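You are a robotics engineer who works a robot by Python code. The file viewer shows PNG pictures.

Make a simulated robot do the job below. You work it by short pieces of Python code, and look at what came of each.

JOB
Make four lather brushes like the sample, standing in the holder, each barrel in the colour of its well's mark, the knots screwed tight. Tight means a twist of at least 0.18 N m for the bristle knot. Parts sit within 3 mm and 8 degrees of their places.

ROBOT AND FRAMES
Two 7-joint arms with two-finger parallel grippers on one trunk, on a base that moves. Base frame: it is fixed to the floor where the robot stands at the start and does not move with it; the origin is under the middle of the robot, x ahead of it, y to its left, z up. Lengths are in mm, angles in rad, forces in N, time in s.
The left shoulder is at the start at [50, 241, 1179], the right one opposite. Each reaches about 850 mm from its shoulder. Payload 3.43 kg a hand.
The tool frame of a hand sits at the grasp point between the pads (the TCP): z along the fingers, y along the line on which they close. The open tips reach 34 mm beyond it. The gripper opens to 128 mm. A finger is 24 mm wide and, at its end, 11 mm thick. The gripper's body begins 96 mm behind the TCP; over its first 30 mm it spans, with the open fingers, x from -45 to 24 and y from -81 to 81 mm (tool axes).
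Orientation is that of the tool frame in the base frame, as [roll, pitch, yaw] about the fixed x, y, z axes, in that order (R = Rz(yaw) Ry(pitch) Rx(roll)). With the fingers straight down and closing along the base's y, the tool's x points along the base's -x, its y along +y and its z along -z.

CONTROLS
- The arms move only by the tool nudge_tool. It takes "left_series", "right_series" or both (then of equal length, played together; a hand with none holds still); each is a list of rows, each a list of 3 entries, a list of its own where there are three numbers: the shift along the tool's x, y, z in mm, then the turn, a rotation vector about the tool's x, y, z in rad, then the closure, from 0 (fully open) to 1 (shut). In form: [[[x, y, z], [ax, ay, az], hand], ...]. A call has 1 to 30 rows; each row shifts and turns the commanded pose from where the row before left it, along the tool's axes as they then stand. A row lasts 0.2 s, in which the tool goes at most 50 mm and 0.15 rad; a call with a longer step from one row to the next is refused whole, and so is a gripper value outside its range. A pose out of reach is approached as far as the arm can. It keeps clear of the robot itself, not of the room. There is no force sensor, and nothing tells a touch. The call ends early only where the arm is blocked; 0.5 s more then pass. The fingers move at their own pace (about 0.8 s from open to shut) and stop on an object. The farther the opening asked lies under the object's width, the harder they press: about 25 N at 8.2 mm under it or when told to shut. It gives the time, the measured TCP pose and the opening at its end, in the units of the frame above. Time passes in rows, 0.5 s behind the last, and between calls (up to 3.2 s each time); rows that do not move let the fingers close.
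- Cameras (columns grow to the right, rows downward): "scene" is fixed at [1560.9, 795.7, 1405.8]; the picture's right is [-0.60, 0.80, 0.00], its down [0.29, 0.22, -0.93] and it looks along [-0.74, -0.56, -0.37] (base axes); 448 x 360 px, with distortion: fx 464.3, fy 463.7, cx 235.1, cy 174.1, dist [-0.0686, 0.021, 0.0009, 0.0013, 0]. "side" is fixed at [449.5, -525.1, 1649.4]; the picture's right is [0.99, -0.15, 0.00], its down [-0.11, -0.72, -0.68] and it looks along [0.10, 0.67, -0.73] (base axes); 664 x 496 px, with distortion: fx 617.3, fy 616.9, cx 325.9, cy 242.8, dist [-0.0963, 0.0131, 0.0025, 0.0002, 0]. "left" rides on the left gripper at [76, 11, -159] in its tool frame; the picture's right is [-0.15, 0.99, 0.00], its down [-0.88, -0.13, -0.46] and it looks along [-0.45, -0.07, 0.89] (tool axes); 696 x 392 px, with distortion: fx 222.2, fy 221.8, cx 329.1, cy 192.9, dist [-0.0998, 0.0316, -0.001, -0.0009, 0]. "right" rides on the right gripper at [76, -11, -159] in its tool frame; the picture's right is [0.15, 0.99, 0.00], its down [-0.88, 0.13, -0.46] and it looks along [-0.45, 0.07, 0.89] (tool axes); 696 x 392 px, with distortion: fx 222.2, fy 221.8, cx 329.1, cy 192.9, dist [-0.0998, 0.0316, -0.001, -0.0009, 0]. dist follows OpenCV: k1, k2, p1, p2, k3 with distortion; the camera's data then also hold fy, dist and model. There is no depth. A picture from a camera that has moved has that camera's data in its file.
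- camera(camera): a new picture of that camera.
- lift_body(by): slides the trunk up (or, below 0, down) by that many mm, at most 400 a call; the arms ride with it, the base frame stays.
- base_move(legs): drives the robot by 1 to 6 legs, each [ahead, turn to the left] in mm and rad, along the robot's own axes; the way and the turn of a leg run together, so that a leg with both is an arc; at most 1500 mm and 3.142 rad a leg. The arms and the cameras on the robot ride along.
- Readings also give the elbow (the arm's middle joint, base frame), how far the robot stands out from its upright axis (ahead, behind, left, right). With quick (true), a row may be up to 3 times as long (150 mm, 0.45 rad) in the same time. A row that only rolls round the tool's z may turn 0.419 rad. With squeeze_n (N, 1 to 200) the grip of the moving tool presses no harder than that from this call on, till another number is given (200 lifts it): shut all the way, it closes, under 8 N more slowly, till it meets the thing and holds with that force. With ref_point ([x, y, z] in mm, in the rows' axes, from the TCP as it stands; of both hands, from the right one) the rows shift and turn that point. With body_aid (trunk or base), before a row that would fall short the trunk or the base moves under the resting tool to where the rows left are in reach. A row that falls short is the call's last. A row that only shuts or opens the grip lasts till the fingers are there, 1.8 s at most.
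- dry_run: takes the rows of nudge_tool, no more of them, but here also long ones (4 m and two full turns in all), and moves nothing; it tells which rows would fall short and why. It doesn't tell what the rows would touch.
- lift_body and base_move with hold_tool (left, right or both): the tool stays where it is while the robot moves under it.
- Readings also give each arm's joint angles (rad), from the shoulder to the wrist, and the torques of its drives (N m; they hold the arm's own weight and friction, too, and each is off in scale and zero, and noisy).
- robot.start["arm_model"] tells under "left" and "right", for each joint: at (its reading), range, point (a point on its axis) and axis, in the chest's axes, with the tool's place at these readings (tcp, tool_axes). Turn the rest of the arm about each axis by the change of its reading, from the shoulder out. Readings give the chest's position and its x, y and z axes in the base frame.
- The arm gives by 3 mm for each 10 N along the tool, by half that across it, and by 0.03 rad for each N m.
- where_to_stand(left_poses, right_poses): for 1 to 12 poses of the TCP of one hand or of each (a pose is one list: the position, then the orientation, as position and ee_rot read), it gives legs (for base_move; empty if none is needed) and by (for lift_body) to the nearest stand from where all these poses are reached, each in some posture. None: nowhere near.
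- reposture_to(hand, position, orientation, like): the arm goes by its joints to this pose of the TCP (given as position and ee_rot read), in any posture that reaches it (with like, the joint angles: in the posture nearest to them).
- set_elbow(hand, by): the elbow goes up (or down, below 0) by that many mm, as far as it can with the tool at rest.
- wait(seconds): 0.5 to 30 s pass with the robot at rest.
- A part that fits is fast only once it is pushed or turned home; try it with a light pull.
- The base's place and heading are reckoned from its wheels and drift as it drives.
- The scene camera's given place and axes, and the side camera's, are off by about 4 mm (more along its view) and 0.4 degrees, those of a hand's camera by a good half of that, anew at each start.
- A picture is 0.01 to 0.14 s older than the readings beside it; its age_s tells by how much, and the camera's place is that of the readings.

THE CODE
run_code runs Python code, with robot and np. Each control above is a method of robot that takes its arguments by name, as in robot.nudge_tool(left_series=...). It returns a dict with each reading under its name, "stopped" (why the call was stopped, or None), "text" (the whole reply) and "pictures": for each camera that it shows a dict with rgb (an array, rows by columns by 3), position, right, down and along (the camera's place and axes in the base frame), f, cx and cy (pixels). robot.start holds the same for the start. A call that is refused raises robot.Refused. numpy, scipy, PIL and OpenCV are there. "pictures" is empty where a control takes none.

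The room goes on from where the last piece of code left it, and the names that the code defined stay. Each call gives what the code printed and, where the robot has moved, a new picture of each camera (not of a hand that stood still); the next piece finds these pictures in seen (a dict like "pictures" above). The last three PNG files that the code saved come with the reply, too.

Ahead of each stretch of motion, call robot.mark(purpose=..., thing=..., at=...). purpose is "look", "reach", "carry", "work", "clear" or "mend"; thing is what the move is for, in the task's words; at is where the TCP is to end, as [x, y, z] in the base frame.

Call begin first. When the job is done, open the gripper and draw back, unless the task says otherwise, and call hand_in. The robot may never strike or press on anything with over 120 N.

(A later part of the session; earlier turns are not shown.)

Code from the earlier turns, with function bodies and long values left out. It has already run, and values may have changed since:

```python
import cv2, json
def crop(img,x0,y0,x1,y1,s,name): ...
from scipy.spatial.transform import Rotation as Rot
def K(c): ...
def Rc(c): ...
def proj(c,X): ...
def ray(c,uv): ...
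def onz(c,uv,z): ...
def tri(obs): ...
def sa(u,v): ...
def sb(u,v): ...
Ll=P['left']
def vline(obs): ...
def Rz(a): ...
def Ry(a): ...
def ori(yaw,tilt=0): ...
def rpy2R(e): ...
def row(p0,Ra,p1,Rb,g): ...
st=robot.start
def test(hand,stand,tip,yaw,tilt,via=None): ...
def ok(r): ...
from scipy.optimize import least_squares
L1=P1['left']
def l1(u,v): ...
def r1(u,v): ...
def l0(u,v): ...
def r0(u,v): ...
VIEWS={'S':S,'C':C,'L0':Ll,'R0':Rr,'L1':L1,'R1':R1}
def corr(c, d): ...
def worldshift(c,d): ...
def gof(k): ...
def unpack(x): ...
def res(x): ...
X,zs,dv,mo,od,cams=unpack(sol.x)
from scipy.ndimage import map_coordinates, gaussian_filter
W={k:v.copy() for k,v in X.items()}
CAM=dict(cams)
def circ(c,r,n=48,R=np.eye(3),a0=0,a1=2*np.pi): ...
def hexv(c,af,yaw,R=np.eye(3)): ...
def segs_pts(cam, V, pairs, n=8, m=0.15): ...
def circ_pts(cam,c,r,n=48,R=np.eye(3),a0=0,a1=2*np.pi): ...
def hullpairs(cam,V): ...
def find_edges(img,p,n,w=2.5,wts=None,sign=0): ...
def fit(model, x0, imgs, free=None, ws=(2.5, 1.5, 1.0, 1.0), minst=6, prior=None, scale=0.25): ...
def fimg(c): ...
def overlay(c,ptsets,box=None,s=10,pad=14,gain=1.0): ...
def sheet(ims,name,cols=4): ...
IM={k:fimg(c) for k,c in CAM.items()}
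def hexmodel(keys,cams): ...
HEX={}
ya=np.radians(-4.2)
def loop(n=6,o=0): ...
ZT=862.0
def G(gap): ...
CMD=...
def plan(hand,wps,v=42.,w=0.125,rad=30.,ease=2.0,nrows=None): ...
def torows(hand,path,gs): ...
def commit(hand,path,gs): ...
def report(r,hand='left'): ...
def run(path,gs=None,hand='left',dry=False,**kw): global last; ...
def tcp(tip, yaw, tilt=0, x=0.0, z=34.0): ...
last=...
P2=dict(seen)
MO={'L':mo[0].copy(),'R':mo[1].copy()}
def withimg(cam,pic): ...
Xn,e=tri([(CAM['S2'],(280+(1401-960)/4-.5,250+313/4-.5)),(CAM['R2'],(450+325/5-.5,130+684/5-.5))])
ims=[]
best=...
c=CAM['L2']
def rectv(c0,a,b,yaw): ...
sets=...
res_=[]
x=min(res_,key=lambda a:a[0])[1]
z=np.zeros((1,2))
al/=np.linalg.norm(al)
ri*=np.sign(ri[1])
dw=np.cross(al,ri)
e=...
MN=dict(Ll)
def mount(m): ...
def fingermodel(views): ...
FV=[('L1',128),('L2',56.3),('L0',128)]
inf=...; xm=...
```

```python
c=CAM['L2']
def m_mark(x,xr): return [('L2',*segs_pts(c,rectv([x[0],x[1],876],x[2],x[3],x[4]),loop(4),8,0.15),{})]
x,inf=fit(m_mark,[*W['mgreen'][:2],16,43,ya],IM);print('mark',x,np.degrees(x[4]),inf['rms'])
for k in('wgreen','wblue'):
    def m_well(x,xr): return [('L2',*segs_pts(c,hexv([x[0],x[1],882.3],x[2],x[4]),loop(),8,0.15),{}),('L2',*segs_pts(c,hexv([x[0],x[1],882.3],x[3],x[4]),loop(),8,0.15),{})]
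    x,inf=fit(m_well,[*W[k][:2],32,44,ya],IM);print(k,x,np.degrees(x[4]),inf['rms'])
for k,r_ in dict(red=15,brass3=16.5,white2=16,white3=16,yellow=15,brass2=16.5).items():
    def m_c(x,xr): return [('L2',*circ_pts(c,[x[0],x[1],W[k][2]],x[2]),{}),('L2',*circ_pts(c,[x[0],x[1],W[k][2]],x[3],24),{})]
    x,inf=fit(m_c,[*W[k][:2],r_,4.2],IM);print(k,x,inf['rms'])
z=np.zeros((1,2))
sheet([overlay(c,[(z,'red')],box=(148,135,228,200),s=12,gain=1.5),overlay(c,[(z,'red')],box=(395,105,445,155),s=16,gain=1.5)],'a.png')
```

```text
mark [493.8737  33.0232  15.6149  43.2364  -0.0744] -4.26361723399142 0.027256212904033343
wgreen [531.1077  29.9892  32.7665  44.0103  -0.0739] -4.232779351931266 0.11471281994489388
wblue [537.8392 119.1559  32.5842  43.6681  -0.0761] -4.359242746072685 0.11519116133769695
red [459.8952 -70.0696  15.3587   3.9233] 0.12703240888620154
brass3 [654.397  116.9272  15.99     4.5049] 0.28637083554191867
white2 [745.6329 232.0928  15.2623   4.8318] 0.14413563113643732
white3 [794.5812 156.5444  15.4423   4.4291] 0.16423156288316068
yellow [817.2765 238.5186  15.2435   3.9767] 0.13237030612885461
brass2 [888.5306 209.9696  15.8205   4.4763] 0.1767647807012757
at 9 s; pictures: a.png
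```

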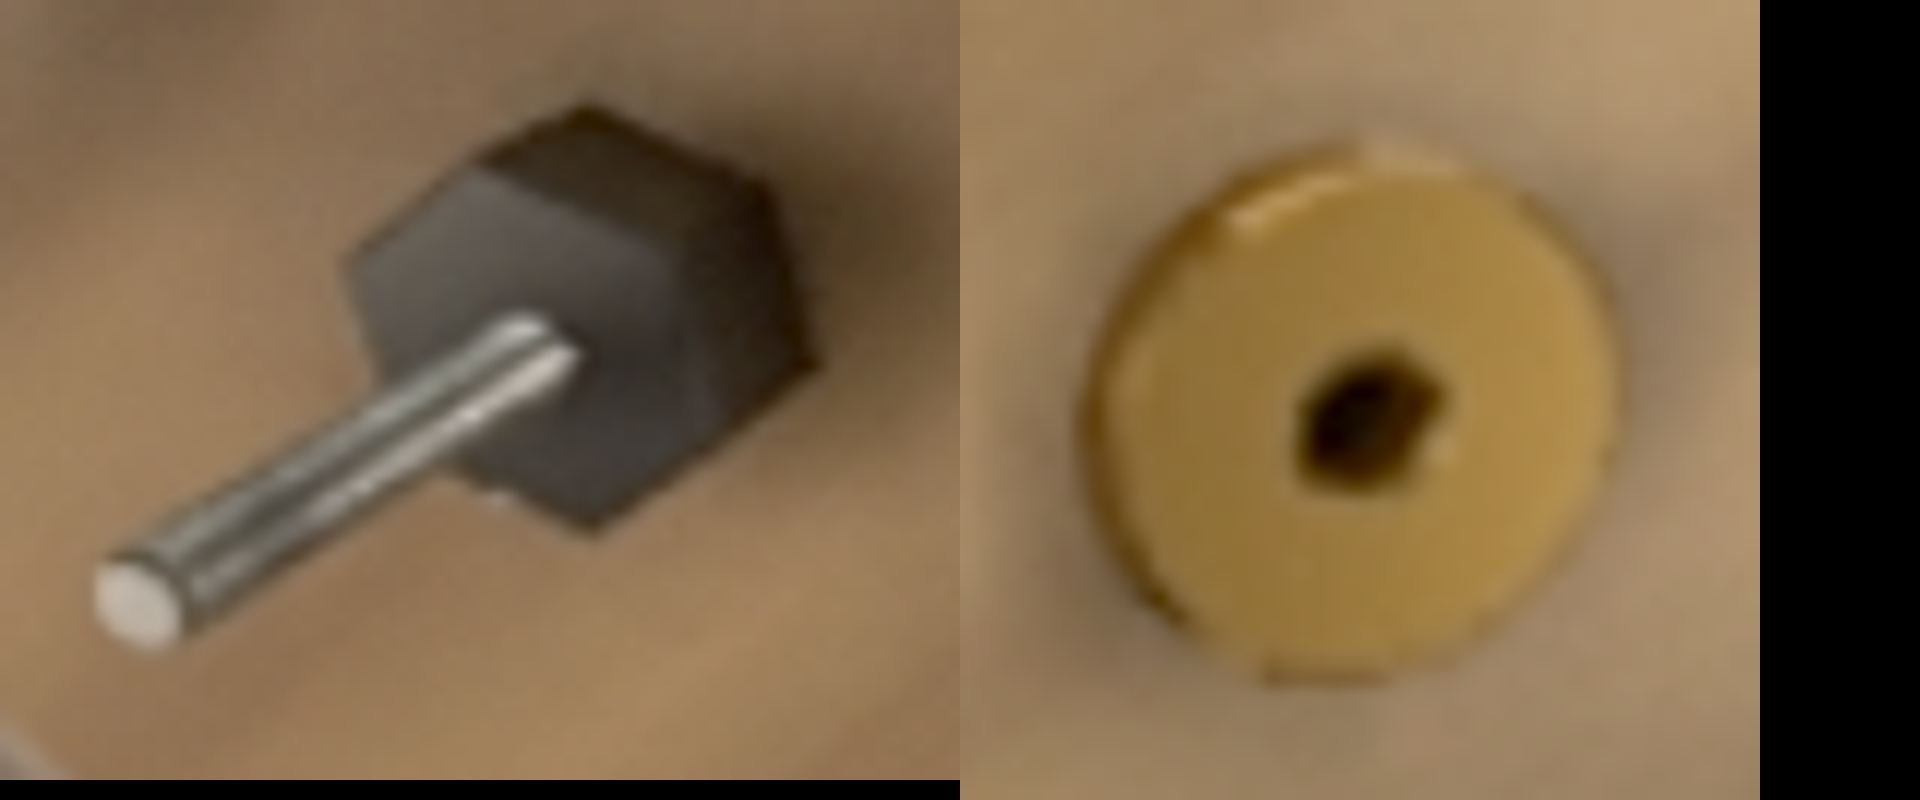

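```python
from scipy.sparse import lil_matrix
ya=np.radians(-4.22)
# object table: name -> dict(type,xy,yaw,active)
ZG=dict(white=871.5,brass=870.3,barrel=888.2,hex=882.3,well=882.3,mark=876.,knot=922.3,tip=935.)
OB={}
for k,v in W.items():
    g=gof(k)
    if g=='tab': continue
    if g=='rod':
        OB['hex'+k[3]]=dict(t='hex',xy=HEX[k][:2].copy(),yaw=HEX[k][2],on=True)
    else: OB[k]=dict(t=g,xy=v[:2].copy(),yaw=ya,on=True)
DIM=dict(white=(15.4,4.5,9.5),brass=(16.0,4.4,8),barrel=(15.25,3.95,26),hex=(30.4,0,20.3),knot=(8.6,0,60))
def opos(k): o=OB[k]; return np.r_[o['xy'],o.get('z',ZG[o['t']])]
def shape(cam,t,pos,yaw=0,R=np.eye(3)):
    if t=='mark': return [segs_pts(cam,rectv(pos,15.6,43.2,yaw),loop(4),8,0.15)]
    if t=='well': return [segs_pts(cam,hexv(pos,32.7,yaw),loop(),6,0.2),segs_pts(cam,hexv(pos,43.9,yaw),loop(),6,0.2)]
    if t in('white','brass','barrel'): return [circ_pts(cam,pos,DIM[t][0],48,R),circ_pts(cam,pos,DIM[t][1],20,R)]
    if t=='knot': return [circ_pts(cam,pos,DIM[t][0],32,R)]
    if t=='hex':
        V=np.vstack([hexv(pos,DIM[t][0],yaw,R),hexv(pos-R[:,2]*DIM[t][2],DIM[t][0],yaw,R)])
        return [segs_pts(cam,V,hullpairs(cam,V),6,0.2)]
def solids(k):
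    o=OB[k];p=opos(k);t=o['t'];cy=lambda r0,z0,r1,z1:np.vstack([circ([p[0],p[1],z0],r0,12),circ([p[0],p[1],z1],r1,12)])
    if t in('white','brass','barrel'): return [cy(DIM[t][0]+1,p[2]-DIM[t][2],DIM[t][0]+1,p[2])]
    if t=='knot': return [cy(15,p[2]-60,21,p[2])]
    if t=='hex': return [cy(4.5,p[2],4.5,p[2]+53),cy(18,p[2]-20,18,p[2])]
    return []
BODY=np.array([(120,305),(148,258),(500,219),(526,233),(532,266),(565,283),(665,395),(50,395),(105,316)],np.float32)
def hull2(p): return cv2.convexHull(p.astype(np.float32))
def gripmask(gap,held=None):
    c=mount(MM);polys=[BODY]
    for sy in(-1,1):
        for z0,z1,th in((35,3,12),(5,-60,21)):
            polys.append(hull2(proj(c,[[x,sy*(gap/2+y),z] for x in(-12.5,12.5) for y in(-.3,th) for z in(z0,z1)])))
    if held is not None: polys.append(hull2(proj(c,held)))
    return polys
def free_of(p,polys,m=1.2):
    ok_=np.ones(len(p),bool)
    for pg in polys:
        for i,(u,v) in enumerate(p):
            if ok_[i] and cv2.pointPolygonTest(pg,(float(u),float(v)),True)>-m: ok_[i]=False
    return ok_
def infront(cam,V): 
    Xc=(V-np.array(cam['position']))@Rc(cam).T
    return (Xc[:,2]>20).all() and (np.hypot(Xc[:,0],Xc[:,1])/Xc[:,2]).max()<2.2
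def occluders(cam,k,polys):
    out=list(polys);cp=np.array(cam['position']);pk=opos(k)
    for j,o in OB.items():
        if not o['on']: continue
        for i,V in enumerate(solids(j)):
            if j==k and not(o['t']=='hex' and i==0): continue
            if j!=k and (V[:,2].max()<pk[2]-25 or np.linalg.norm(V.mean(0)[:2]-cp[:2])>np.linalg.norm(pk[:2]-cp[:2])+25): continue
            if infront(cam,V): out.append(hull2(proj(cam,V)))
    return out
def measure(cam,img,k,polys,ws=(3,1.5,1,1),minvis=0.55):
    o=OB[k];pos=opos(k)
    if not infront(cam,pos[None]): return None
    c0=proj(cam,pos)[0];H,Wd=img.shape[:2]
    if not(-5<c0[0]<Wd+5 and -5<c0[1]<H+5): return None
    sh=shape(cam,o['t'],pos,o['yaw']);p=np.vstack([a for a,b in sh]);n=np.vstack([b for a,b in sh])
    m=(p[:,0]>3)&(p[:,0]<Wd-4)&(p[:,1]>3)&(p[:,1]<H-4)
    oc=[pg for pg in occluders(cam,k,polys) if cv2.pointPolygonTest(pg,(float(c0[0]),float(c0[1])),True)>-80]
    m&=free_of(p,oc)
    if m.mean()<minvis: return None
    p,n=p[m],n[m]
    opt=dict(wts=[.6,.4,0],sign=1) if o['t']=='hex' else {}
    x,inf=fit(lambda x,xr:[('i',p+x,n,opt)],[0,0],{'i':img},ws=ws,minst=3)
    if inf['n']<0.5*len(p): return None
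    return dict(uv=c0+x,rms=inf['rms'],vis=m.mean(),pts=p+x,d=x)
MM=xm[:6].copy()
# finger prior on the mount, as an information matrix
def _fr(x): return np.concatenate([((p-q)*n0).sum(1)*wt for (k,p,n,o),(q,n0,wt) in zip(fingermodel(FV)(x,xm),inf_f['tg'])]+[[x[6]/1*0.5,(x[7]-12)/0.7*0.5]])/0.5
xm,inf_f=fit(fingermodel(FV),xm,IM,prior=lambda x:np.r_[x[3:6]/0.003,x[:3]/3,x[6]/1,(x[7]-12)/1]*0.25,minst=3)
Jf=np.stack([(_fr(xm+np.eye(8)[i]*1e-4)-_fr(xm))/1e-4 for i in range(8)],1)
Hf=Jf.T@Jf;Hm=Hf[:6,:6]-Hf[:6,6:]@np.linalg.solve(Hf[6:,6:],Hf[6:,:6]);ev,eV=np.linalg.eigh(Hm);FL=(eV*np.sqrt(np.maximum(ev,0))).T;F0=xm[:6].copy()
def toolcam(p,R,img=None,m=None):
    c=mount(MM if m is None else m);o=dict(c);o['position']=p+R@c['position']
    for k in('right','down','along'):o[k]=R@c[k]
    if img is not None:o['rgb']=img
    return o
def tool_from_pic(pic):
    R=Rc(pic).T@Rc(MN);return np.array(pic['position'])-R@MN['position'],R
LV={}
def addview(name,pic,rp,re,gap,stage=1,held=None):
    p2,R2=tool_from_pic(pic);R1_=rpy2R(re)
    p=(p2+np.array(rp))/2;R=Rot.from_matrix([R1_,R2]).mean().as_matrix()
    LV[name]=dict(p0=p,R0=R,p=p.copy(),R=R.copy(),rgb=pic['rgb'],gap=gap,stage=stage,obs={},held=held,dp=p2-np.array(rp))
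    return LV[name]
def vcam(name): v=LV[name]; return toolcam(v['p'],v['R'],v['rgb'])
def observe(name,ws=(3,1.5,1,1),skip=(),maxrms=0.35):
    v=LV[name];cam=vcam(name);img=fimg(cam);polys=gripmask(v['gap'],v['held']);v['obs']={}
    for k,o in OB.items():
        if not o['on'] or k in skip: continue
        m=measure(cam,img,k,polys,ws)
        if m and m['rms']<maxrms: v['obs'][k]=m
def showview(cam,obs,name,s=2.6,box=None):
    H,Wd=np.asarray(cam['rgb']).shape[:2]
    overlay(cam,[(m['pts'],'red') for m in obs.values()] or [(np.zeros((1,2)),'red')],box=box or (0,0,Wd,min(H,290)),s=s).save(name)
addview('L0',Ll,st['left_position'],st['left_ee_rot'],128,0)
addview('L1',L1,[577.0,204.2,1112.5],[-3.139,-0.001,3.141],128)
addview('L2',P2['left'],last['left_position'],last['left_ee_rot'],56.3)
FX={k:dict(raw=VIEWS[k],cam=CAM[k],obs={}) for k in('S','C','R0','R1','R2')}
OB['hex2old']=dict(t='hex',xy=np.array([618.07,25.8]),yaw=np.radians(27.5),on=True);OB['hex2']['on']=False
for n_ in('L0','L1'): observe(n_)
for k in('S','C','R0','R1'):
    cam=CAM[k];polys=[]
    if k[0]=='R': polys=[np.array([(100,265),(150,225),(500,260),(540,320),(696,392),(0,392)],np.float32),np.array([(396,170),(412,170),(500,270),(430,270),(394,195)],np.float32),np.array([(500,200),(520,198),(640,280),(600,300),(500,220)],np.float32)]
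    for j,o in OB.items():
        if o['on']:
            m=measure(cam,IM[k],j,polys,(1.5,1,1))
            if m and m['rms']<0.35: FX[k]['obs'][j]=m
OB['hex2old']['on']=False;OB['hex2']['on']=True
observe('L2')
for j in ['red','hex4','hex2','mgreen','mblue','myel','wgreen','wblue','wyel','white1']:
    m=measure(CAM['R2'],IM['R2'],j,[],(2.5,1,1))
    if m and m['rms']<0.35: FX['R2']['obs'][j]=m
m=measure(CAM['S2'],IM['S2'],'hex2',[],(1.5,1,1));FX['S']['obs']['hex2']=m
m=measure(CAM['C2'],IM['C2'],'hex2',[],(1.5,1,1));FX['C']['obs']['hex2']=m
for k,v in list(LV.items())+list(FX.items()): print(k,{j:(tuple(np.round(m['d'],1).tolist()),round(m['rms'],2)) for j,m in v['obs'].items()})
showview(vcam('L2'),LV['L2']['obs'],'a.png');showview(vcam('L1'),LV['L1']['obs'],'b.png',5,(100,50,420,270));showview(CAM['S'],FX['S']['obs'],'c.png',4.5,(260,150,580,440))
```

```text
L0 {'mblue': ((2.1, -0.2), 0.16), 'mred': ((1.8, -0.3), 0.19), 'myel': ((1.7, -0.1), 0.34), 'red': ((2.6, -0.2), 0.19), 'wblue': ((1.7, -2.2), 0.18), 'wred': ((-1.0, -1.1), 0.15), 'wyel': ((-0.9, -0.8), 0.14), 'hex2old': ((1.8, -0.1), 0.14)}
L1 {'blue': ((2.0, -0.1), 0.15), 'green': ((2.3, 0.0), 0.13), 'knot2': ((2.1, 0.3), 0.2), 'knot4': ((2.5, -0.1), 0.18), 'mblue': ((2.3, 0.8), 0.12), 'mgreen': ((2.3, 0.7), 0.09), 'mred': ((1.4, 0.9), 0.12), 'myel': ((1.6, 0.9), 0.17), 'orange': ((2.5, 0.1), 0.12), 'red': ((3.3, 1.0), 0.16), 'hex4': ((2.0, 0.5), 0.14), 'wblue': ((1.8, 1.3), 0.1), 'wgreen': ((2.1, 1.0), 0.08), 'white2': ((1.4, -0.0), 0.29), 'white3': ((1.7, -0.1), 0.15), 'wred': ((1.8, 0.9), 0.12), 'wyel': ((-1.4, -0.8), 0.16), 'hex2old': ((2.0, 0.1), 0.18)}
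L2 {'brass1': ((4.4, -1.2), 0.3), 'brass2': ((2.6, -1.2), 0.17), 'brass3': ((3.0, -1.0), 0.29), 'mgreen': ((7.6, -2.7), 0.07), 'hex4': ((3.3, -1.5), 0.33), 'wblue': ((-3.1, 1.6), 0.19), 'wgreen': ((-2.0, 0.7), 0.15), 'white2': ((2.3, -1.2), 0.15), 'white3': ((2.4, -1.3), 0.18), 'yellow': ((1.7, -1.2), 0.15)}
S {'blue': ((-0.0, 0.2), 0.14), 'brass1': ((0.2, -0.0), 0.15), 'brass2': ((0.2, -0.0), 0.16), 'brass4': ((-0.0, 0.0), 0.29), 'green': ((0.1, 0.2), 0.14), 'knot1': ((-0.3, 0.5), 0.12), 'knot2': ((-0.0, -0.2), 0.12), 'knot3': ((-0.3, -0.1), 0.15), 'knot4': ((-0.2, -0.5), 0.32), 'mblue': ((-0.1, 0.1), 0.14), 'mgreen': ((-0.3, 0.1), 0.09), 'mred': ((0.0, 0.2), 0.16), 'myel': ((-0.2, 0.1), 0.22), 'orange': ((-0.0, 0.2), 0.14), 'red': ((-0.1, 0.1), 0.14), 'hex1': ((-0.2, 0.5), 0.25), 'hex3': ((-0.4, 0.8), 0.32), 'hex4': ((-0.2, 0.3), 0.28), 'wblue': ((0.2, -0.5), 0.11), 'wgreen': ((0.1, -0.7), 0.08), 'white1': ((0.1, 0.3), 0.16), 'white2': ((-0.0, 0.2), 0.15), 'white4': ((-0.0, 0.1), 0.14), 'wred': ((0.0, -0.3), 0.07), 'wyel': ((0.0, -0.4), 0.13), 'yellow': ((0.2, 0.4), 0.01), 'hex2old': ((0.0, 0.0), 0.15), 'hex2': ((0.0, -0.0), 0.3)}
C {'blue': ((-0.2, 0.1), 0.28), 'brass1': ((0.4, 0.6), 0.29), 'brass2': ((0.0, 0.2), 0.16), 'brass3': ((0.5, 0.1), 0.29), 'brass4': ((-0.2, -0.1), 0.26), 'green': ((-0.1, 0.2), 0.34), 'knot1': ((-0.1, -0.2), 0.18), 'knot2': ((-0.1, -0.2), 0.22), 'knot3': ((-0.8, -0.5), 0.2), 'knot4': ((0.6, -0.4), 0.12), 'mgreen': ((2.4, 0.6), 0.21), 'mred': ((2.8, 0.3), 0.34), 'myel': ((0.0, 0.1), 0.3), 'orange': ((-0.2, 0.1), 0.23), 'red': ((-0.2, 0.1), 0.16), 'hex1': ((-0.1, -0.4), 0.16), 'hex3': ((-0.4, -0.6), 0.18), 'hex4': ((-0.1, -0.2), 0.15), 'wblue': ((-0.2, -0.2), 0.3), 'wgreen': ((0.0, -0.1), 0.3), 'white1': ((0.3, 0.2), 0.17), 'white2': ((0.1, 0.1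), 0.15), 'white3': ((-0.2, 0.3), 0.28), 'white4': ((-0.2, 0.1), 0.15), 'wred': ((-0.1, -0.4), 0.28), 'yellow': ((-0.1, 0.4), 0.15), 'hex2old': ((-0.1, -0.2), 0.19), 'hex2': ((-0.3, -0.2), 0.13)}
R0 {'mgreen': ((0.2, -1.3), 0.14), 'mred': ((0.4, -0.5), 0.25), 'myel': ((0.4, -0.2), 0.16), 'red': ((-0.2, 0.1), 0.14), 'hex4': ((-0.6, 0.2), 0.12), 'wred': ((0.0, 0.4), 0.13), 'hex2old': ((-0.1, 0.5), 0.14)}
R1 {'blue': ((0.0, 0.2), 0.16), 'green': ((0.1, 0.1), 0.28), 'knot2': ((0.1, 0.5), 0.13), 'knot3': ((0.5, 0.2), 0.18), 'knot4': ((0.6, 0.3), 0.16), 'mblue': ((0.3, 0.2), 0.0), 'mgreen': ((0.2, 0.2), 0.12), 'mred': ((0.1, 0.3), 0.1), 'orange': ((0.1, 0.1), 0.15), 'red': ((-0.0, 0.3), 0.29), 'hex3': ((-0.1, 0.0), 0.13), 'hex4': ((0.2, 0.2), 0.14), 'wblue': ((0.4, 1.0), 0.14), 'wgreen': ((0.6, 0.8), 0.09), 'wred': ((0.3, 0.7), 0.16), 'wyel': ((0.5, 0.7), 0.15), 'hex2old': ((0.3, 0.1), 0.16)}
R2 {'red': ((-1.4, -0.5), 0.15), 'hex4': ((-0.9, -0.6), 0.18), 'hex2': ((-0.6, -0.3), 0.14), 'mgreen': ((-1.1, -0.7), 0.11), 'mblue': ((-1.4, -0.8), 0.1), 'myel': ((-2.4, -1.0), 0.29), 'wgreen': ((-0.6, -0.2), 0.14), 'wblue': ((-1.1, -0.3), 0.17), 'wyel': ((-1.4, -0.4), 0.16), 'white1': ((-2.6, -1.5), 0.27)}
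at 9 s; pictures: a.png, b.png, c.png
```

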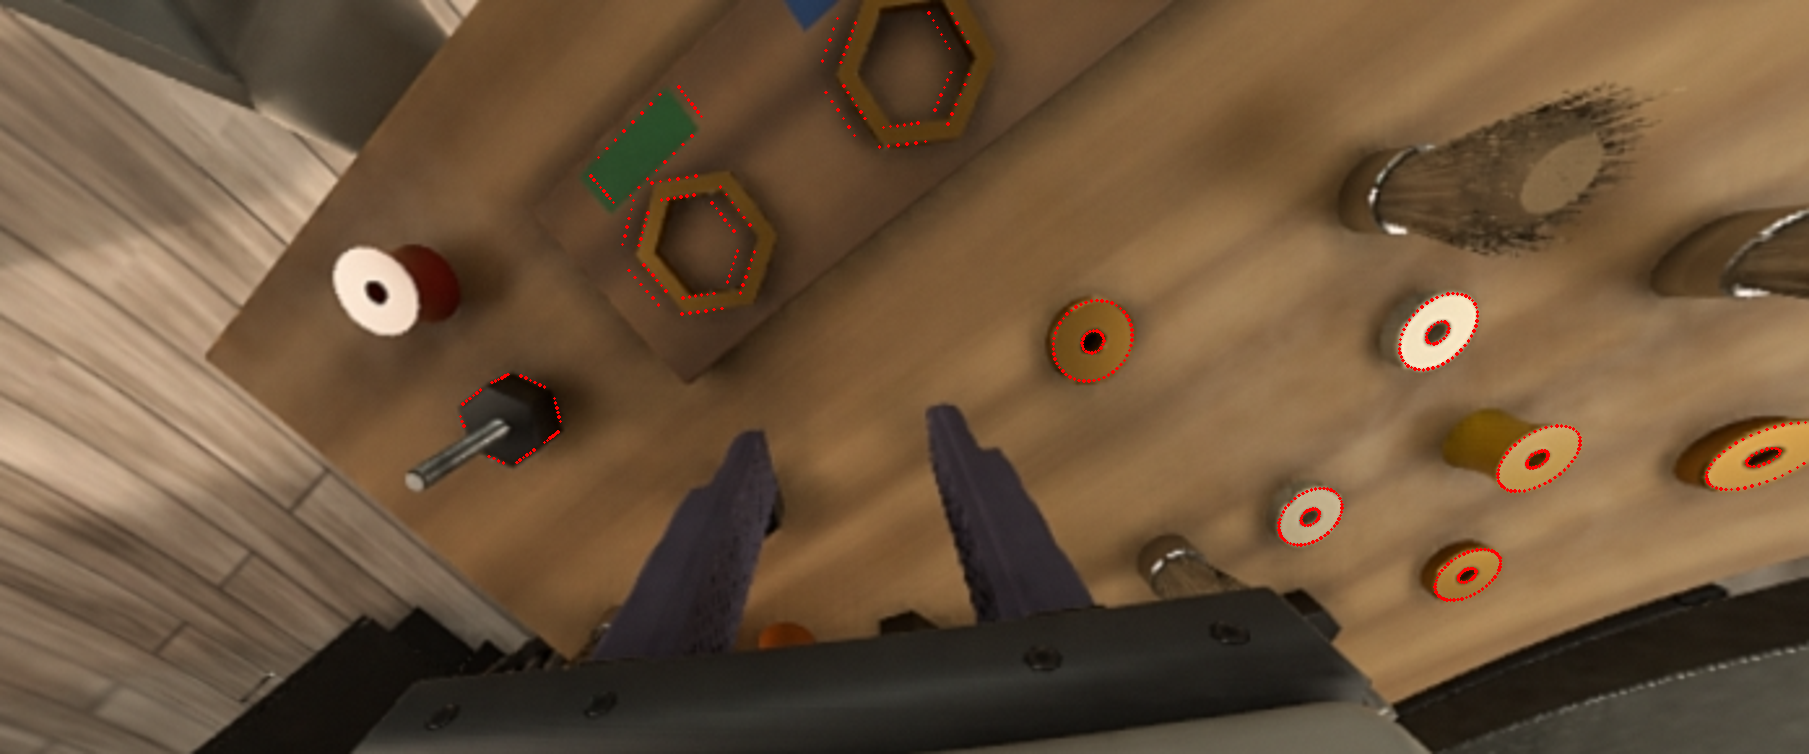

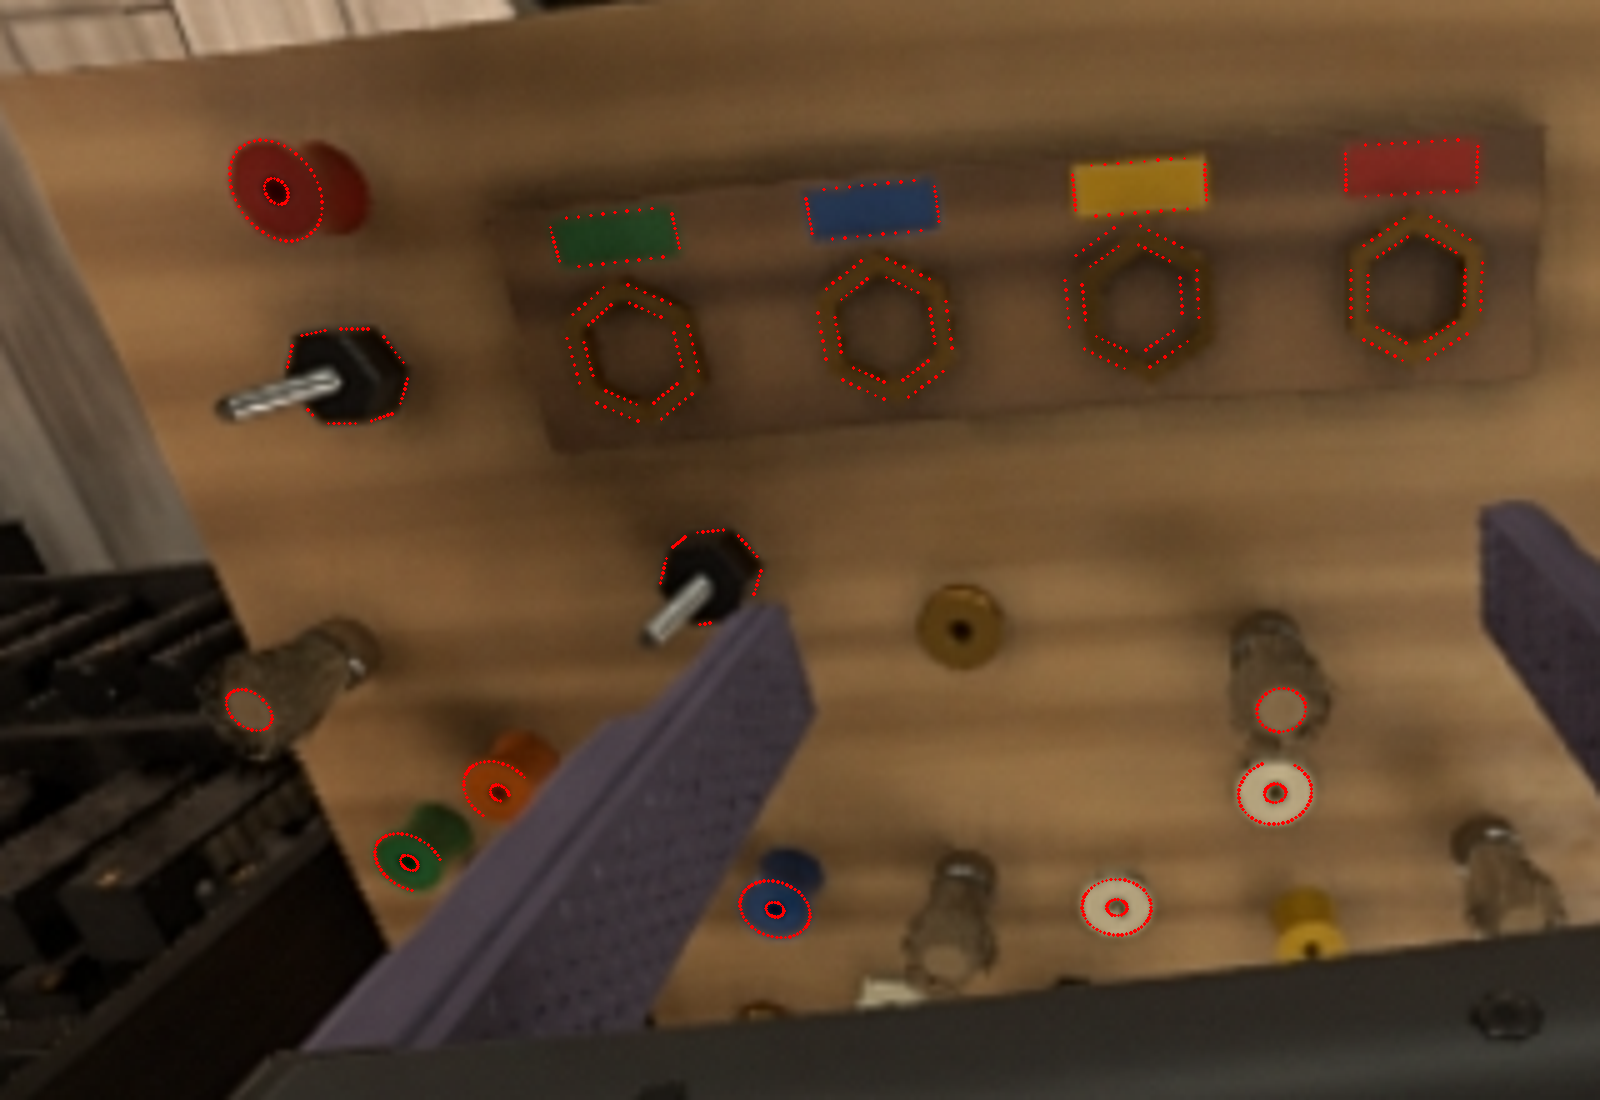

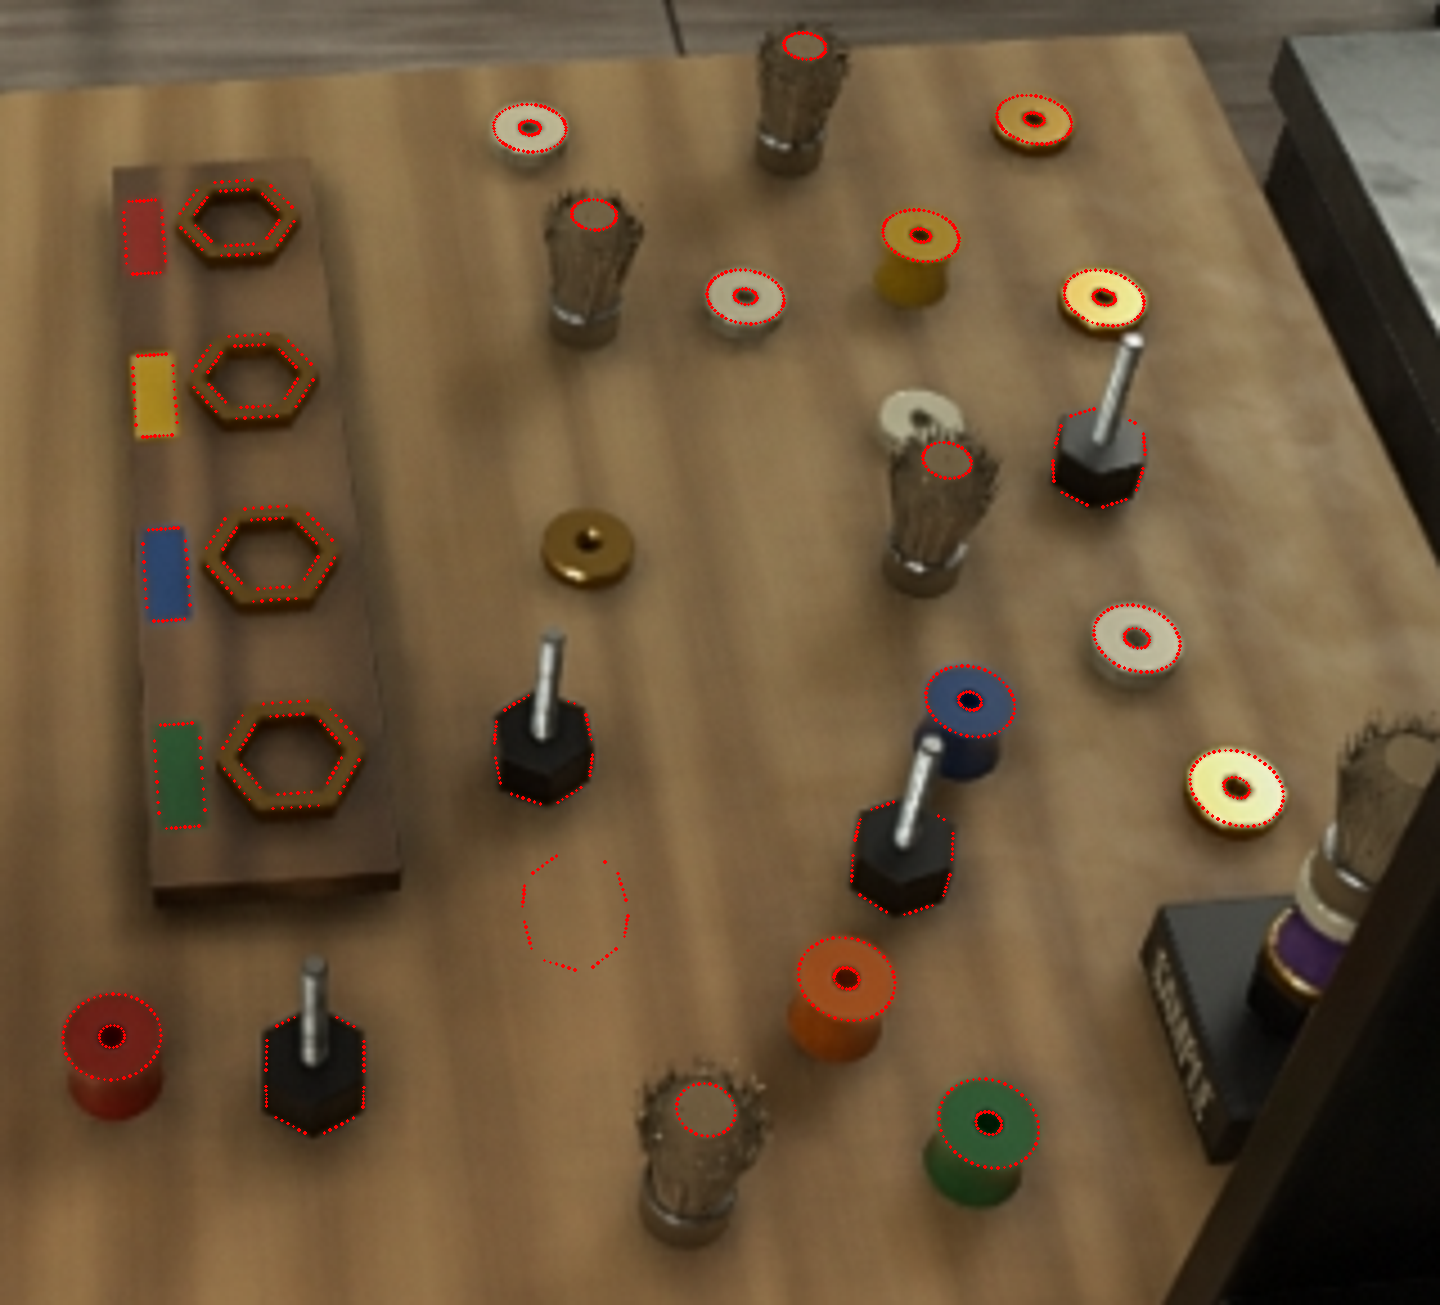

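```python
_gc={}
def grads(img):
    k=id(img)
    if k not in _gc or _gc[k][0] is not img:
        _gc.clear(); b=gaussian_filter(img,(0.7,0.7,0)); _gc[k]=(img,np.gradient(b,axis=1),np.gradient(b,axis=0))
    return _gc[k][1:]
def coarse(img,p,n,rng):
    gx,gy=grads(img);s=np.arange(-rng,rng+.01,0.5);D=np.stack(np.meshgrid(s,s),-1).reshape(-1,2)
    Q=p[None]+D[:,None];g2=0
    for ch in range(3):
        a=map_coordinates(gx[...,ch],[Q[...,1],Q[...,0]],order=1,mode='nearest');b=map_coordinates(gy[...,ch],[Q[...,1],Q[...,0]],order=1,mode='nearest')
        g2=g2+(a*n[None,:,0]+b*n[None,:,1])**2
    sc=(np.sqrt(np.minimum(np.sqrt(g2),25))).mean(1)
    return D[sc.argmax()]
def measure(cam,img,k,polys,rng=4,minvis=0.55):
    o=OB[k];pos=opos(k)
    if not infront(cam,pos[None]): return None
    c0=proj(cam,pos)[0];H,Wd=img.shape[:2]
    if not(-5<c0[0]<Wd+5 and -5<c0[1]<H+5): return None
    sh=shape(cam,o['t'],pos,o['yaw']);p=np.vstack([a for a,b in sh]);n=np.vstack([b for a,b in sh])
    m=(p[:,0]>3)&(p[:,0]<Wd-4)&(p[:,1]>3)&(p[:,1]<H-4)
    oc=[pg for pg in occluders(cam,k,polys) if cv2.pointPolygonTest(pg,(float(c0[0]),float(c0[1])),True)>-80]
    m&=free_of(p,oc)
    if m.mean()<minvis: return None
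    p,n=p[m],n[m]
    opt=dict(wts=[.6,.4,0],sign=1) if o['t']=='hex' else {}
    x0=coarse(img,p,n,rng) if rng else np.zeros(2)
    x,inf=fit(lambda x,xr:[('i',p+x,n,opt)],x0,{'i':img},ws=(1.2,1,1),minst=3)
    if inf['n']<0.5*len(p): return None
    return dict(uv=c0+x,rms=inf['rms'],vis=m.mean(),pts=p+x,d=x)
def observe(name,rng=4,skip=(),maxrms=0.45):
    v=LV[name];cam=vcam(name);img=fimg(cam);polys=gripmask(v['gap'],v['held']);v['obs']={}
    for k,o in OB.items():
        if not o['on'] or k in skip: continue
        m=measure(cam,img,k,polys,rng)
        if m and m['rms']<maxrms: v['obs'][k]=m
SIG=dict(mark=0.15,well=0.35,white=0.2,brass=0.3,barrel=0.17,hex=0.35,knot=0.35,tip=0.25)
def sig(k,m): return SIG[OB[k]['t']]*(1 if m['vis']>0.9 else 1.6)
OD=np.zeros(3);MR=MO['R'].copy()
for k in FX: FX[k]['d']=np.zeros(6)
def BA(verbose=True):
    global MM,OD,MR
    on=sorted({k for v in list(LV.values())+list(FX.values()) for k in v['obs']});gs=sorted({OB[k]['t'] for k in on});ln=list(LV);fn=list(FX)
    idx={};x0=[];
    def add(key,val): idx[key]=slice(len(x0),len(x0)+len(val));x0.extend(val)
    add('m',MM);add('mr',MR);add('od',OD)
    for g in gs: add(('z',g),[ZG[g]])
    for k in on: add(k,OB[k]['xy'])
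    for k in ln: add(('L',k),np.r_[LV[k]['p']-LV[k]['p0'],Rot.from_matrix(LV[k]['R']@LV[k]['R0'].T).as_rotvec()])
    for k in fn: add(('F',k),FX[k]['d'])
    x0=np.array(x0,float)
    def getcam(x,kind,k):
        d=x[idx[(kind,k)]]
        if kind=='L':
            v=LV[k];c=toolcam(v['p0']+d[:3],Rot.from_rotvec(d[3:]).as_matrix()@v['R0'],None,x[idx['m']])
            return worldshift(c,x[idx['od']]) if v['stage']==0 else c
        c=FX[k]['raw']
        if k[0]=='R': c=corr(c,x[idx['mr']])
        c=corr(c,d)
        return worldshift(c,x[idx['od']]) if k in('S','C','R0') else c
    blocks=[]
    def P3(x,k): return np.r_[x[idx[k]],x[idx[('z',OB[k]['t'])]][0]+OB[k].get('dz',0)]
    for kind,DB in(('L',LV),('F',FX)):
        for k,v in DB.items():
            ks=list(v['obs']);uv=np.array([v['obs'][j]['uv'] for j in ks]);sg=np.array([sig(j,v['obs'][j]) for j in ks])*(1 if kind=='L' else 1.5)
            deps=[(kind,k),'m' if kind=='L' else 'mr','od']
            if ks:
                def f(x,kind=kind,k=k,ks=ks,uv=uv,sg=sg):
                    e=(proj(getcam(x,kind,k),[P3(x,j) for j in ks])-uv)/sg[:,None]
                    r=np.linalg.norm(e,axis=1,keepdims=True)+1e-9
                    return (e*np.sqrt(4*np.log1p(r*r/4))/r).ravel()
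                blocks.append((f,[deps+[j,('z',OB[j]['t'])] for j in ks for _ in (0,1)]))
            s_=np.array([.65]*3+[.0011]*3) if kind=='L' else (np.array([3,3,5,.005,.005,.005]) if k in 'SC' else np.array([.9]*3+[.0015]*3))
            blocks.append((lambda x,key=(kind,k),s_=s_:x[idx[key]]/s_,[[(kind,k)]]*6))
    blocks.append((lambda x:np.r_[FL@(x[idx['m']]-F0),x[idx['m']]/np.array([2.5,2.5,2.5,.003,.003,.003])],[['m']]*12))
    blocks.append((lambda x:np.r_[x[idx['mr']]/np.array([2,2,2.5,.003,.003,.003]),x[idx['od']]/np.array([2,2,.004])],[['mr','od']]*9))
    rows=[d for f,ds in blocks for d in ds];Sp=lil_matrix((len(rows),len(x0)),dtype=int)
    for i,d in enumerate(rows):
        for key in d: Sp[i,idx[key]]=1
    F=lambda x:np.concatenate([f(x) for f,ds in blocks])
    from scipy.optimize._numdiff import approx_derivative,group_columns
    Sp=Sp.tocsr();gr=group_columns(Sp)
    so=least_squares(F,x0,jac=lambda x:approx_derivative(F,x,method='2-point',abs_step=1e-6,sparsity=(Sp,gr)).toarray(),x_scale='jac',max_nfev=25,ftol=1e-6)
    x=so.x;MM=x[idx['m']].copy();MR=x[idx['mr']].copy();OD=x[idx['od']].copy()
    for g in gs: ZG[g]=float(x[idx[('z',g)]][0])
    for k in on:
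        OB[k]['xy']=x[idx[k]].copy()
        if 'dz' in OB[k]: OB[k]['z']=ZG[OB[k]['t']]+OB[k]['dz']
    for k in ln:
        d=x[idx[('L',k)]];LV[k]['p']=LV[k]['p0']+d[:3];LV[k]['R']=Rot.from_rotvec(d[3:]).as_matrix()@LV[k]['R0']
    for k in fn: FX[k]['d']=x[idx[('F',k)]].copy();FX[k]['cam']=getcam(x,'F',k)
    if verbose:
        Cv=np.linalg.inv(so.jac.T@so.jac);sd=np.sqrt(np.diag(Cv))
        print('cost/n',2*so.cost/len(so.fun),'mount',MM,'sd',sd[idx['m']],'od',OD);print({g:(round(ZG[g],2),round(float(sd[idx[('z',g)]][0]),2)) for g in gs})
        for kind,DB in(('L',LV),('F',FX)):
            for k,v in list(DB.items())[-(verbose if verbose is not True else 99):]:
                c=getcam(x,kind,k);e={j:np.round(proj(c,P3(x,j))[0]-m['uv'],1).tolist() for j,m in v['obs'].items()}
                if kind=='L' or verbose is True: print(k,x[idx[(kind,k)]],len(e),{j:a for j,a in e.items() if max(map(abs,a))>0.55})
def reobs(names_,rng):
    for n_ in names_:
        old=n_ in('L0','L1');OB['hex2old']['on']=old;OB['hex2']['on']=not old
        observe(n_,rng)
reobs(['L0','L1','L2'],6);BA()
reobs(['L0','L1','L2'],1.5);BA()
for k in OB: print(k,np.round(opos(k),1),end='; ')
showview(vcam('L2'),LV['L2']['obs'],'a.png')
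```

```text
cost/n 0.3683190916586068 mount [-0.2007  2.4421 -0.5412  0.0004  0.0014 -0.0018] sd [0.4444 0.321  0.8852 0.0013 0.0016 0.0012] od [ 0.4312  0.6144 -0.0007]
{'barrel': (885.55, 1.12), 'brass': (868.36, 1.18), 'hex': (880.66, 1.2), 'knot': (920.76, 1.14), 'mark': (873.8, 1.17), 'well': (881.18, 1.21), 'white': (869.27, 1.16)}
L0 [ 0.0262 -0.3215 -0.0068 -0.0004  0.     -0.    ] 8 {'wblue': [0.2, 2.3], 'wyel': [0.2, 2.2]}
L1 [0.229  0.5405 0.3421 0.0006 0.     0.0001] 19 {'wblue': [0.8, 3.3], 'wgreen': [-2.1, 1.8]}
L2 [-0.3005 -0.4484  0.0627 -0.0002  0.0003  0.0001] 12 {}
S [ 0.0355  1.2261  1.9474  0.0037 -0.0009  0.0021] 28 {}
C [ 1.5317  4.4167 -1.7368 -0.0049  0.0012 -0.0025] 28 {'knot3': [0.8, 0.3], 'mgreen': [-2.4, -0.7], 'mred': [-2.5, -0.2]}
R0 [ 0.5476 -0.1492  0.3881  0.0002  0.0002  0.0006] 7 {'mgreen': [-0.0, 1.0], 'hex4': [0.6, -0.3], 'hex2old': [0.3, -0.6]}
R1 [-0.5029 -0.222   0.1467  0.0001 -0.0009 -0.001 ] 17 {}
R2 [ 0.1973  0.2831 -0.2519 -0.0007  0.0008  0.0007] 10 {}
cost/n 0.3172458093705266 mount [-0.1786  2.4576 -0.5699  0.0005  0.0014 -0.0019] sd [0.4524 0.3262 0.8873 0.0013 0.0017 0.0012] od [ 0.3152  0.6998 -0.0007]
{'barrel': (885.62, 1.12), 'brass': (868.38, 1.19), 'hex': (880.71, 1.2), 'knot': (920.88, 1.16), 'mark': (873.81, 1.17), 'well': (881.36, 1.2), 'white': (869.28, 1.16)}
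L0 [ 0.0056 -0.2894  0.042  -0.0005  0.     -0.    ] 8 {'wblue': [-2.6, 1.4]}
L1 [ 0.2318  0.5314  0.2968  0.0006 -0.0001  0.    ] 17 {'wgreen': [-2.1, 1.8]}
L2 [-0.2691 -0.4658  0.0777 -0.0002  0.0004  0.0002] 11 {'hex4': [0.5, 0.7]}
S [-0.0996  1.5062  2.0264  0.004  -0.0006  0.0021] 28 {}
C [ 1.5274  4.5304 -1.7354 -0.0048  0.0011 -0.0024] 28 {'knot3': [0.7, 0.3], 'mgreen': [-2.4, -0.6], 'mred': [-2.5, -0.2]}
R0 [ 0.5125 -0.1345  0.4082  0.0002  0.0001  0.0006] 7 {'mgreen': [-0.0, 1.1], 'hex4': [0.6, -0.4], 'hex2old': [0.3, -0.6]}
R1 [-0.5156 -0.2401  0.1318  0.0001 -0.0009 -0.001 ] 17 {}
R2 [ 0.2493  0.2704 -0.2576 -0.0007  0.0008  0.0007] 10 {}
blue [766.8  13.9 885.6]; brass1 [902.  324.1 868.4]; brass2 [892.9 213.8 868.4]; brass3 [656.7 119.5 868.4]; brass4 [853.9 -25.2 868.4]; green [ 721.4 -143.3  885.6]; knot1 [792.7 325.4 920.9]; knot2 [683.1 238.4 920.9]; knot3 [778.1  93.2 920.9]; knot4 [ 627.9 -142.7  920.9]; mblue [500.9 124.4 873.8]; mgreen [494.6  34.5 873.8]; mred [513.8 303.6 873.8]; myel [507.6 213.7 873.8]; orange [692.8 -86.4 885.6]; red [460.2 -70.3 885.6]; hex1 [858.7 128.4 880.7]; hex2 [616.3 -38.1 880.7]; hex3 [729.5 -35.  880.7]; hex4 [521.8 -83.6 880.7]; wblue [539.1 121.4 881.4]; wgreen [532.4  31.8 881.4]; white1 [684.8 350.1 869.3]; white2 [748.6 235.9 869.3]; white3 [798.2 159.7 869.3]; white4 [842.5  42.9 869.3]; wred [552.1 300.9 881.4]; wyel [545.6 211.3 881.4]; yellow [821.8 243.1 885.6]; hex2old [619.8  28.4 880.7];
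at 9 s; pictures: a.png
```

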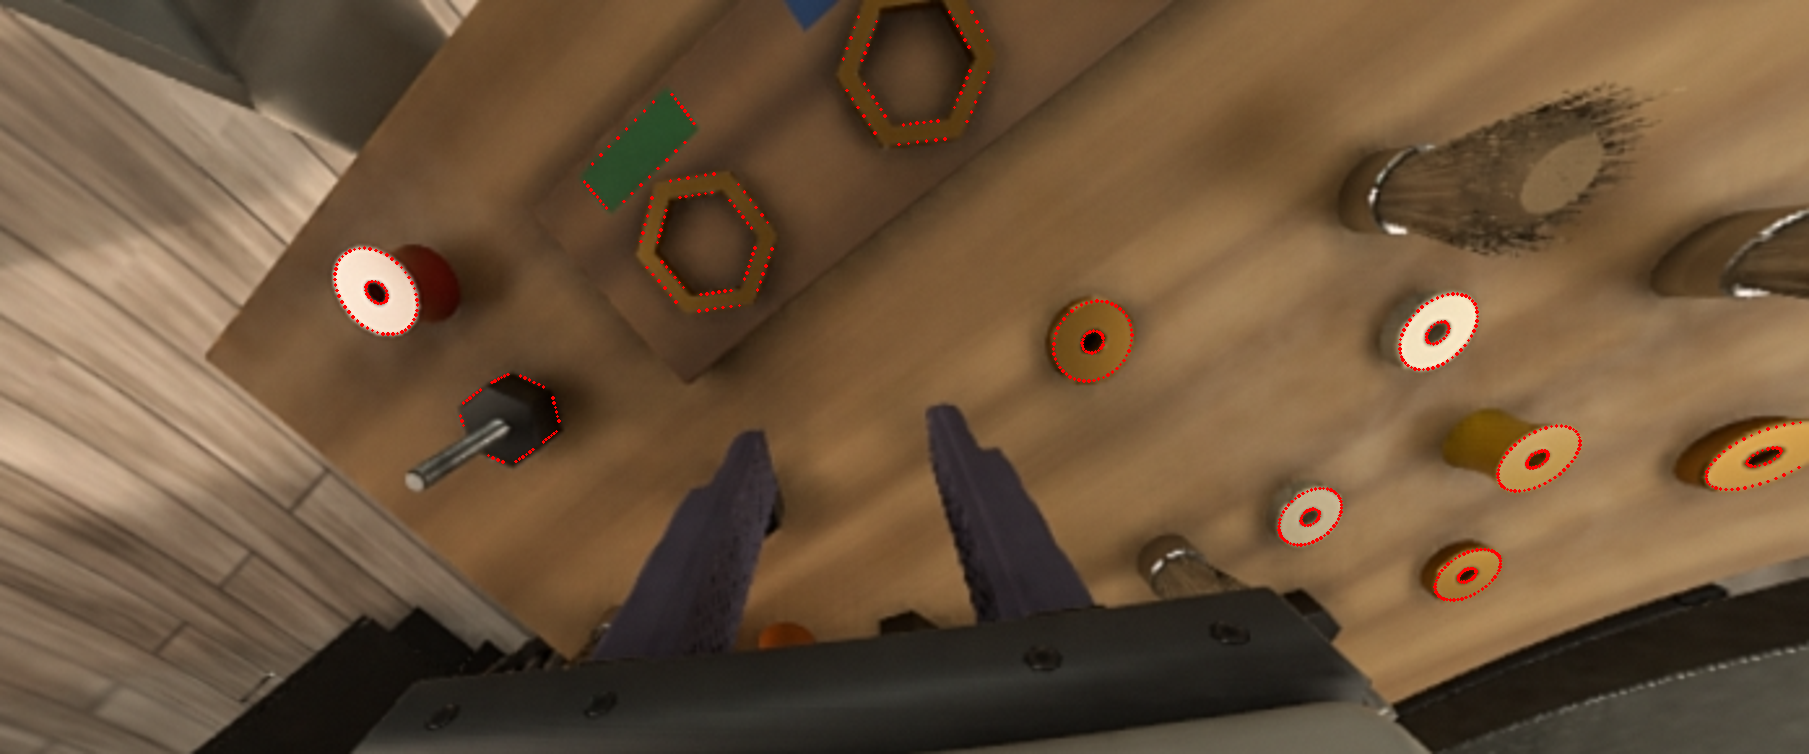

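```python
ZT=860.0
BIAS=LV['L2']['p']-CMD['left']['p'];print('bias',BIAS)
def T_(tip,yaw,tilt=0,x=0.0,z=34.0): return (tcp(tip,yaw,tilt,x,z)-BIAS,yaw,tilt)
def pnp(name):
    v=LV[name];ks=list(v['obs'])
    if not ks: return
    uv=np.array([v['obs'][j]['uv'] for j in ks]);sg=np.array([sig(j,v['obs'][j]) for j in ks])*1.3;X3=[opos(j) for j in ks]
    def F(d):
        c=toolcam(v['p0']+d[:3],Rot.from_rotvec(d[3:]).as_matrix()@v['R0'])
        e=(proj(c,X3)-uv)/sg[:,None];r=np.linalg.norm(e,axis=1,keepdims=True)+1e-9
        return np.r_[(e*np.sqrt(4*np.log1p(r*r/4))/r).ravel(),d/np.array([.65]*3+[.0011]*3)]
    so=least_squares(F,np.zeros(6),x_scale=[1,1,1,.002,.002,.002]);d=so.x
    v['p']=v['p0']+d[:3];v['R']=Rot.from_rotvec(d[3:]).as_matrix()@v['R0'];v['sd']=np.sqrt(np.diag(np.linalg.inv(so.jac.T@so.jac)))
    c=vcam(name);v['res']={j:np.round(proj(c,opos(j))[0]-v['obs'][j]['uv'],2).tolist() for j in ks}
NV=[3]
def look(held=None,skip=(),r=None):
    global BIAS,cur
    r=r or last
    pr_=robot.camera(camera='left');pic=pr_['pictures']['left']
    name='L%d'%NV[0];NV[0]+=1
    v=addview(name,pic,r['left_position'],r['left_ee_rot'],r['left_finger_gap'],held=held)
    v['cp']=CMD['left']['p'].copy();v['cR']=CMD['left']['R'].copy();v['j']=np.array(r['left_joint angles']);v['chest']=np.array(r['chest position'])
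    observe(name,4,skip);pnp(name);observe(name,1,skip);pnp(name)
    BIAS=v['p']-CMD['left']['p'];cur=name
    print(name,'p',np.round(v['p'],2),'vs reading',np.round(v['p']-v['p0'],2),'bias',np.round(BIAS,2),'rotbias',np.round(Rot.from_matrix(v['R']@CMD['left']['R'].T).as_rotvec(),4),'sd',np.round(v.get('sd',np.zeros(6))[:3],2),'n',len(v['obs']),{j:e for j,e in v.get('res',{}).items() if max(map(abs,e))>0.5})
    return v
h=OB['hex2']['xy'];yw=-29.
f=np.array([np.cos(np.radians(yw)),np.sin(np.radians(yw))])
pa=plan('left',[T_([*(h-34*f),906],yw),T_([*h,903],yw),T_([*h,870.5],yw)],v=20,rad=[14,10])
print(len(pa),run(pa,dry=True))
robot.mark(purpose='reach',thing='handle base (it has moved)',at=[float(h[0]),float(h[1]),904.5])
run(pa)
v=look()
print(v['R'].T@(opos('hex2')-v['p']))
showview(vcam(cur),v['obs'],'a.png')
```

```text
bias [-1.2514 -0.9016  0.7841]
8 every row is in reach
t=10.6 left cmd [617.5 -37.2 903.7] q [-29.   0.] err [-0.9 -0.1 -0.1] rot [ 0.001 -0.001 -0.003] gap 56.6 chest [185.7, 1.5, 1177.1]
   j [1.539, 0.105, -1.648, 1.503, 1.545, -1.491, 0.892] tq [14.7, -0.48, 5.04, 0.47, -0.06, 0.02, 0.05] elbow [545.5, 253.8, 1166.2] 
L3 p [616.49 -37.8  904.53] vs reading [-0.1  -0.38  0.35] bias [-1.03 -0.64  0.82] rotbias [ 0.0013 -0.0014 -0.0039] sd [0.14 0.13 0.17] n 9 {'brass3': [0.06, -0.8], 'hex2': [0.01, 0.74]}
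[ 0.0818 -0.3803 23.8223]
at 11 s; pictures: scene, left, side, a.png
```

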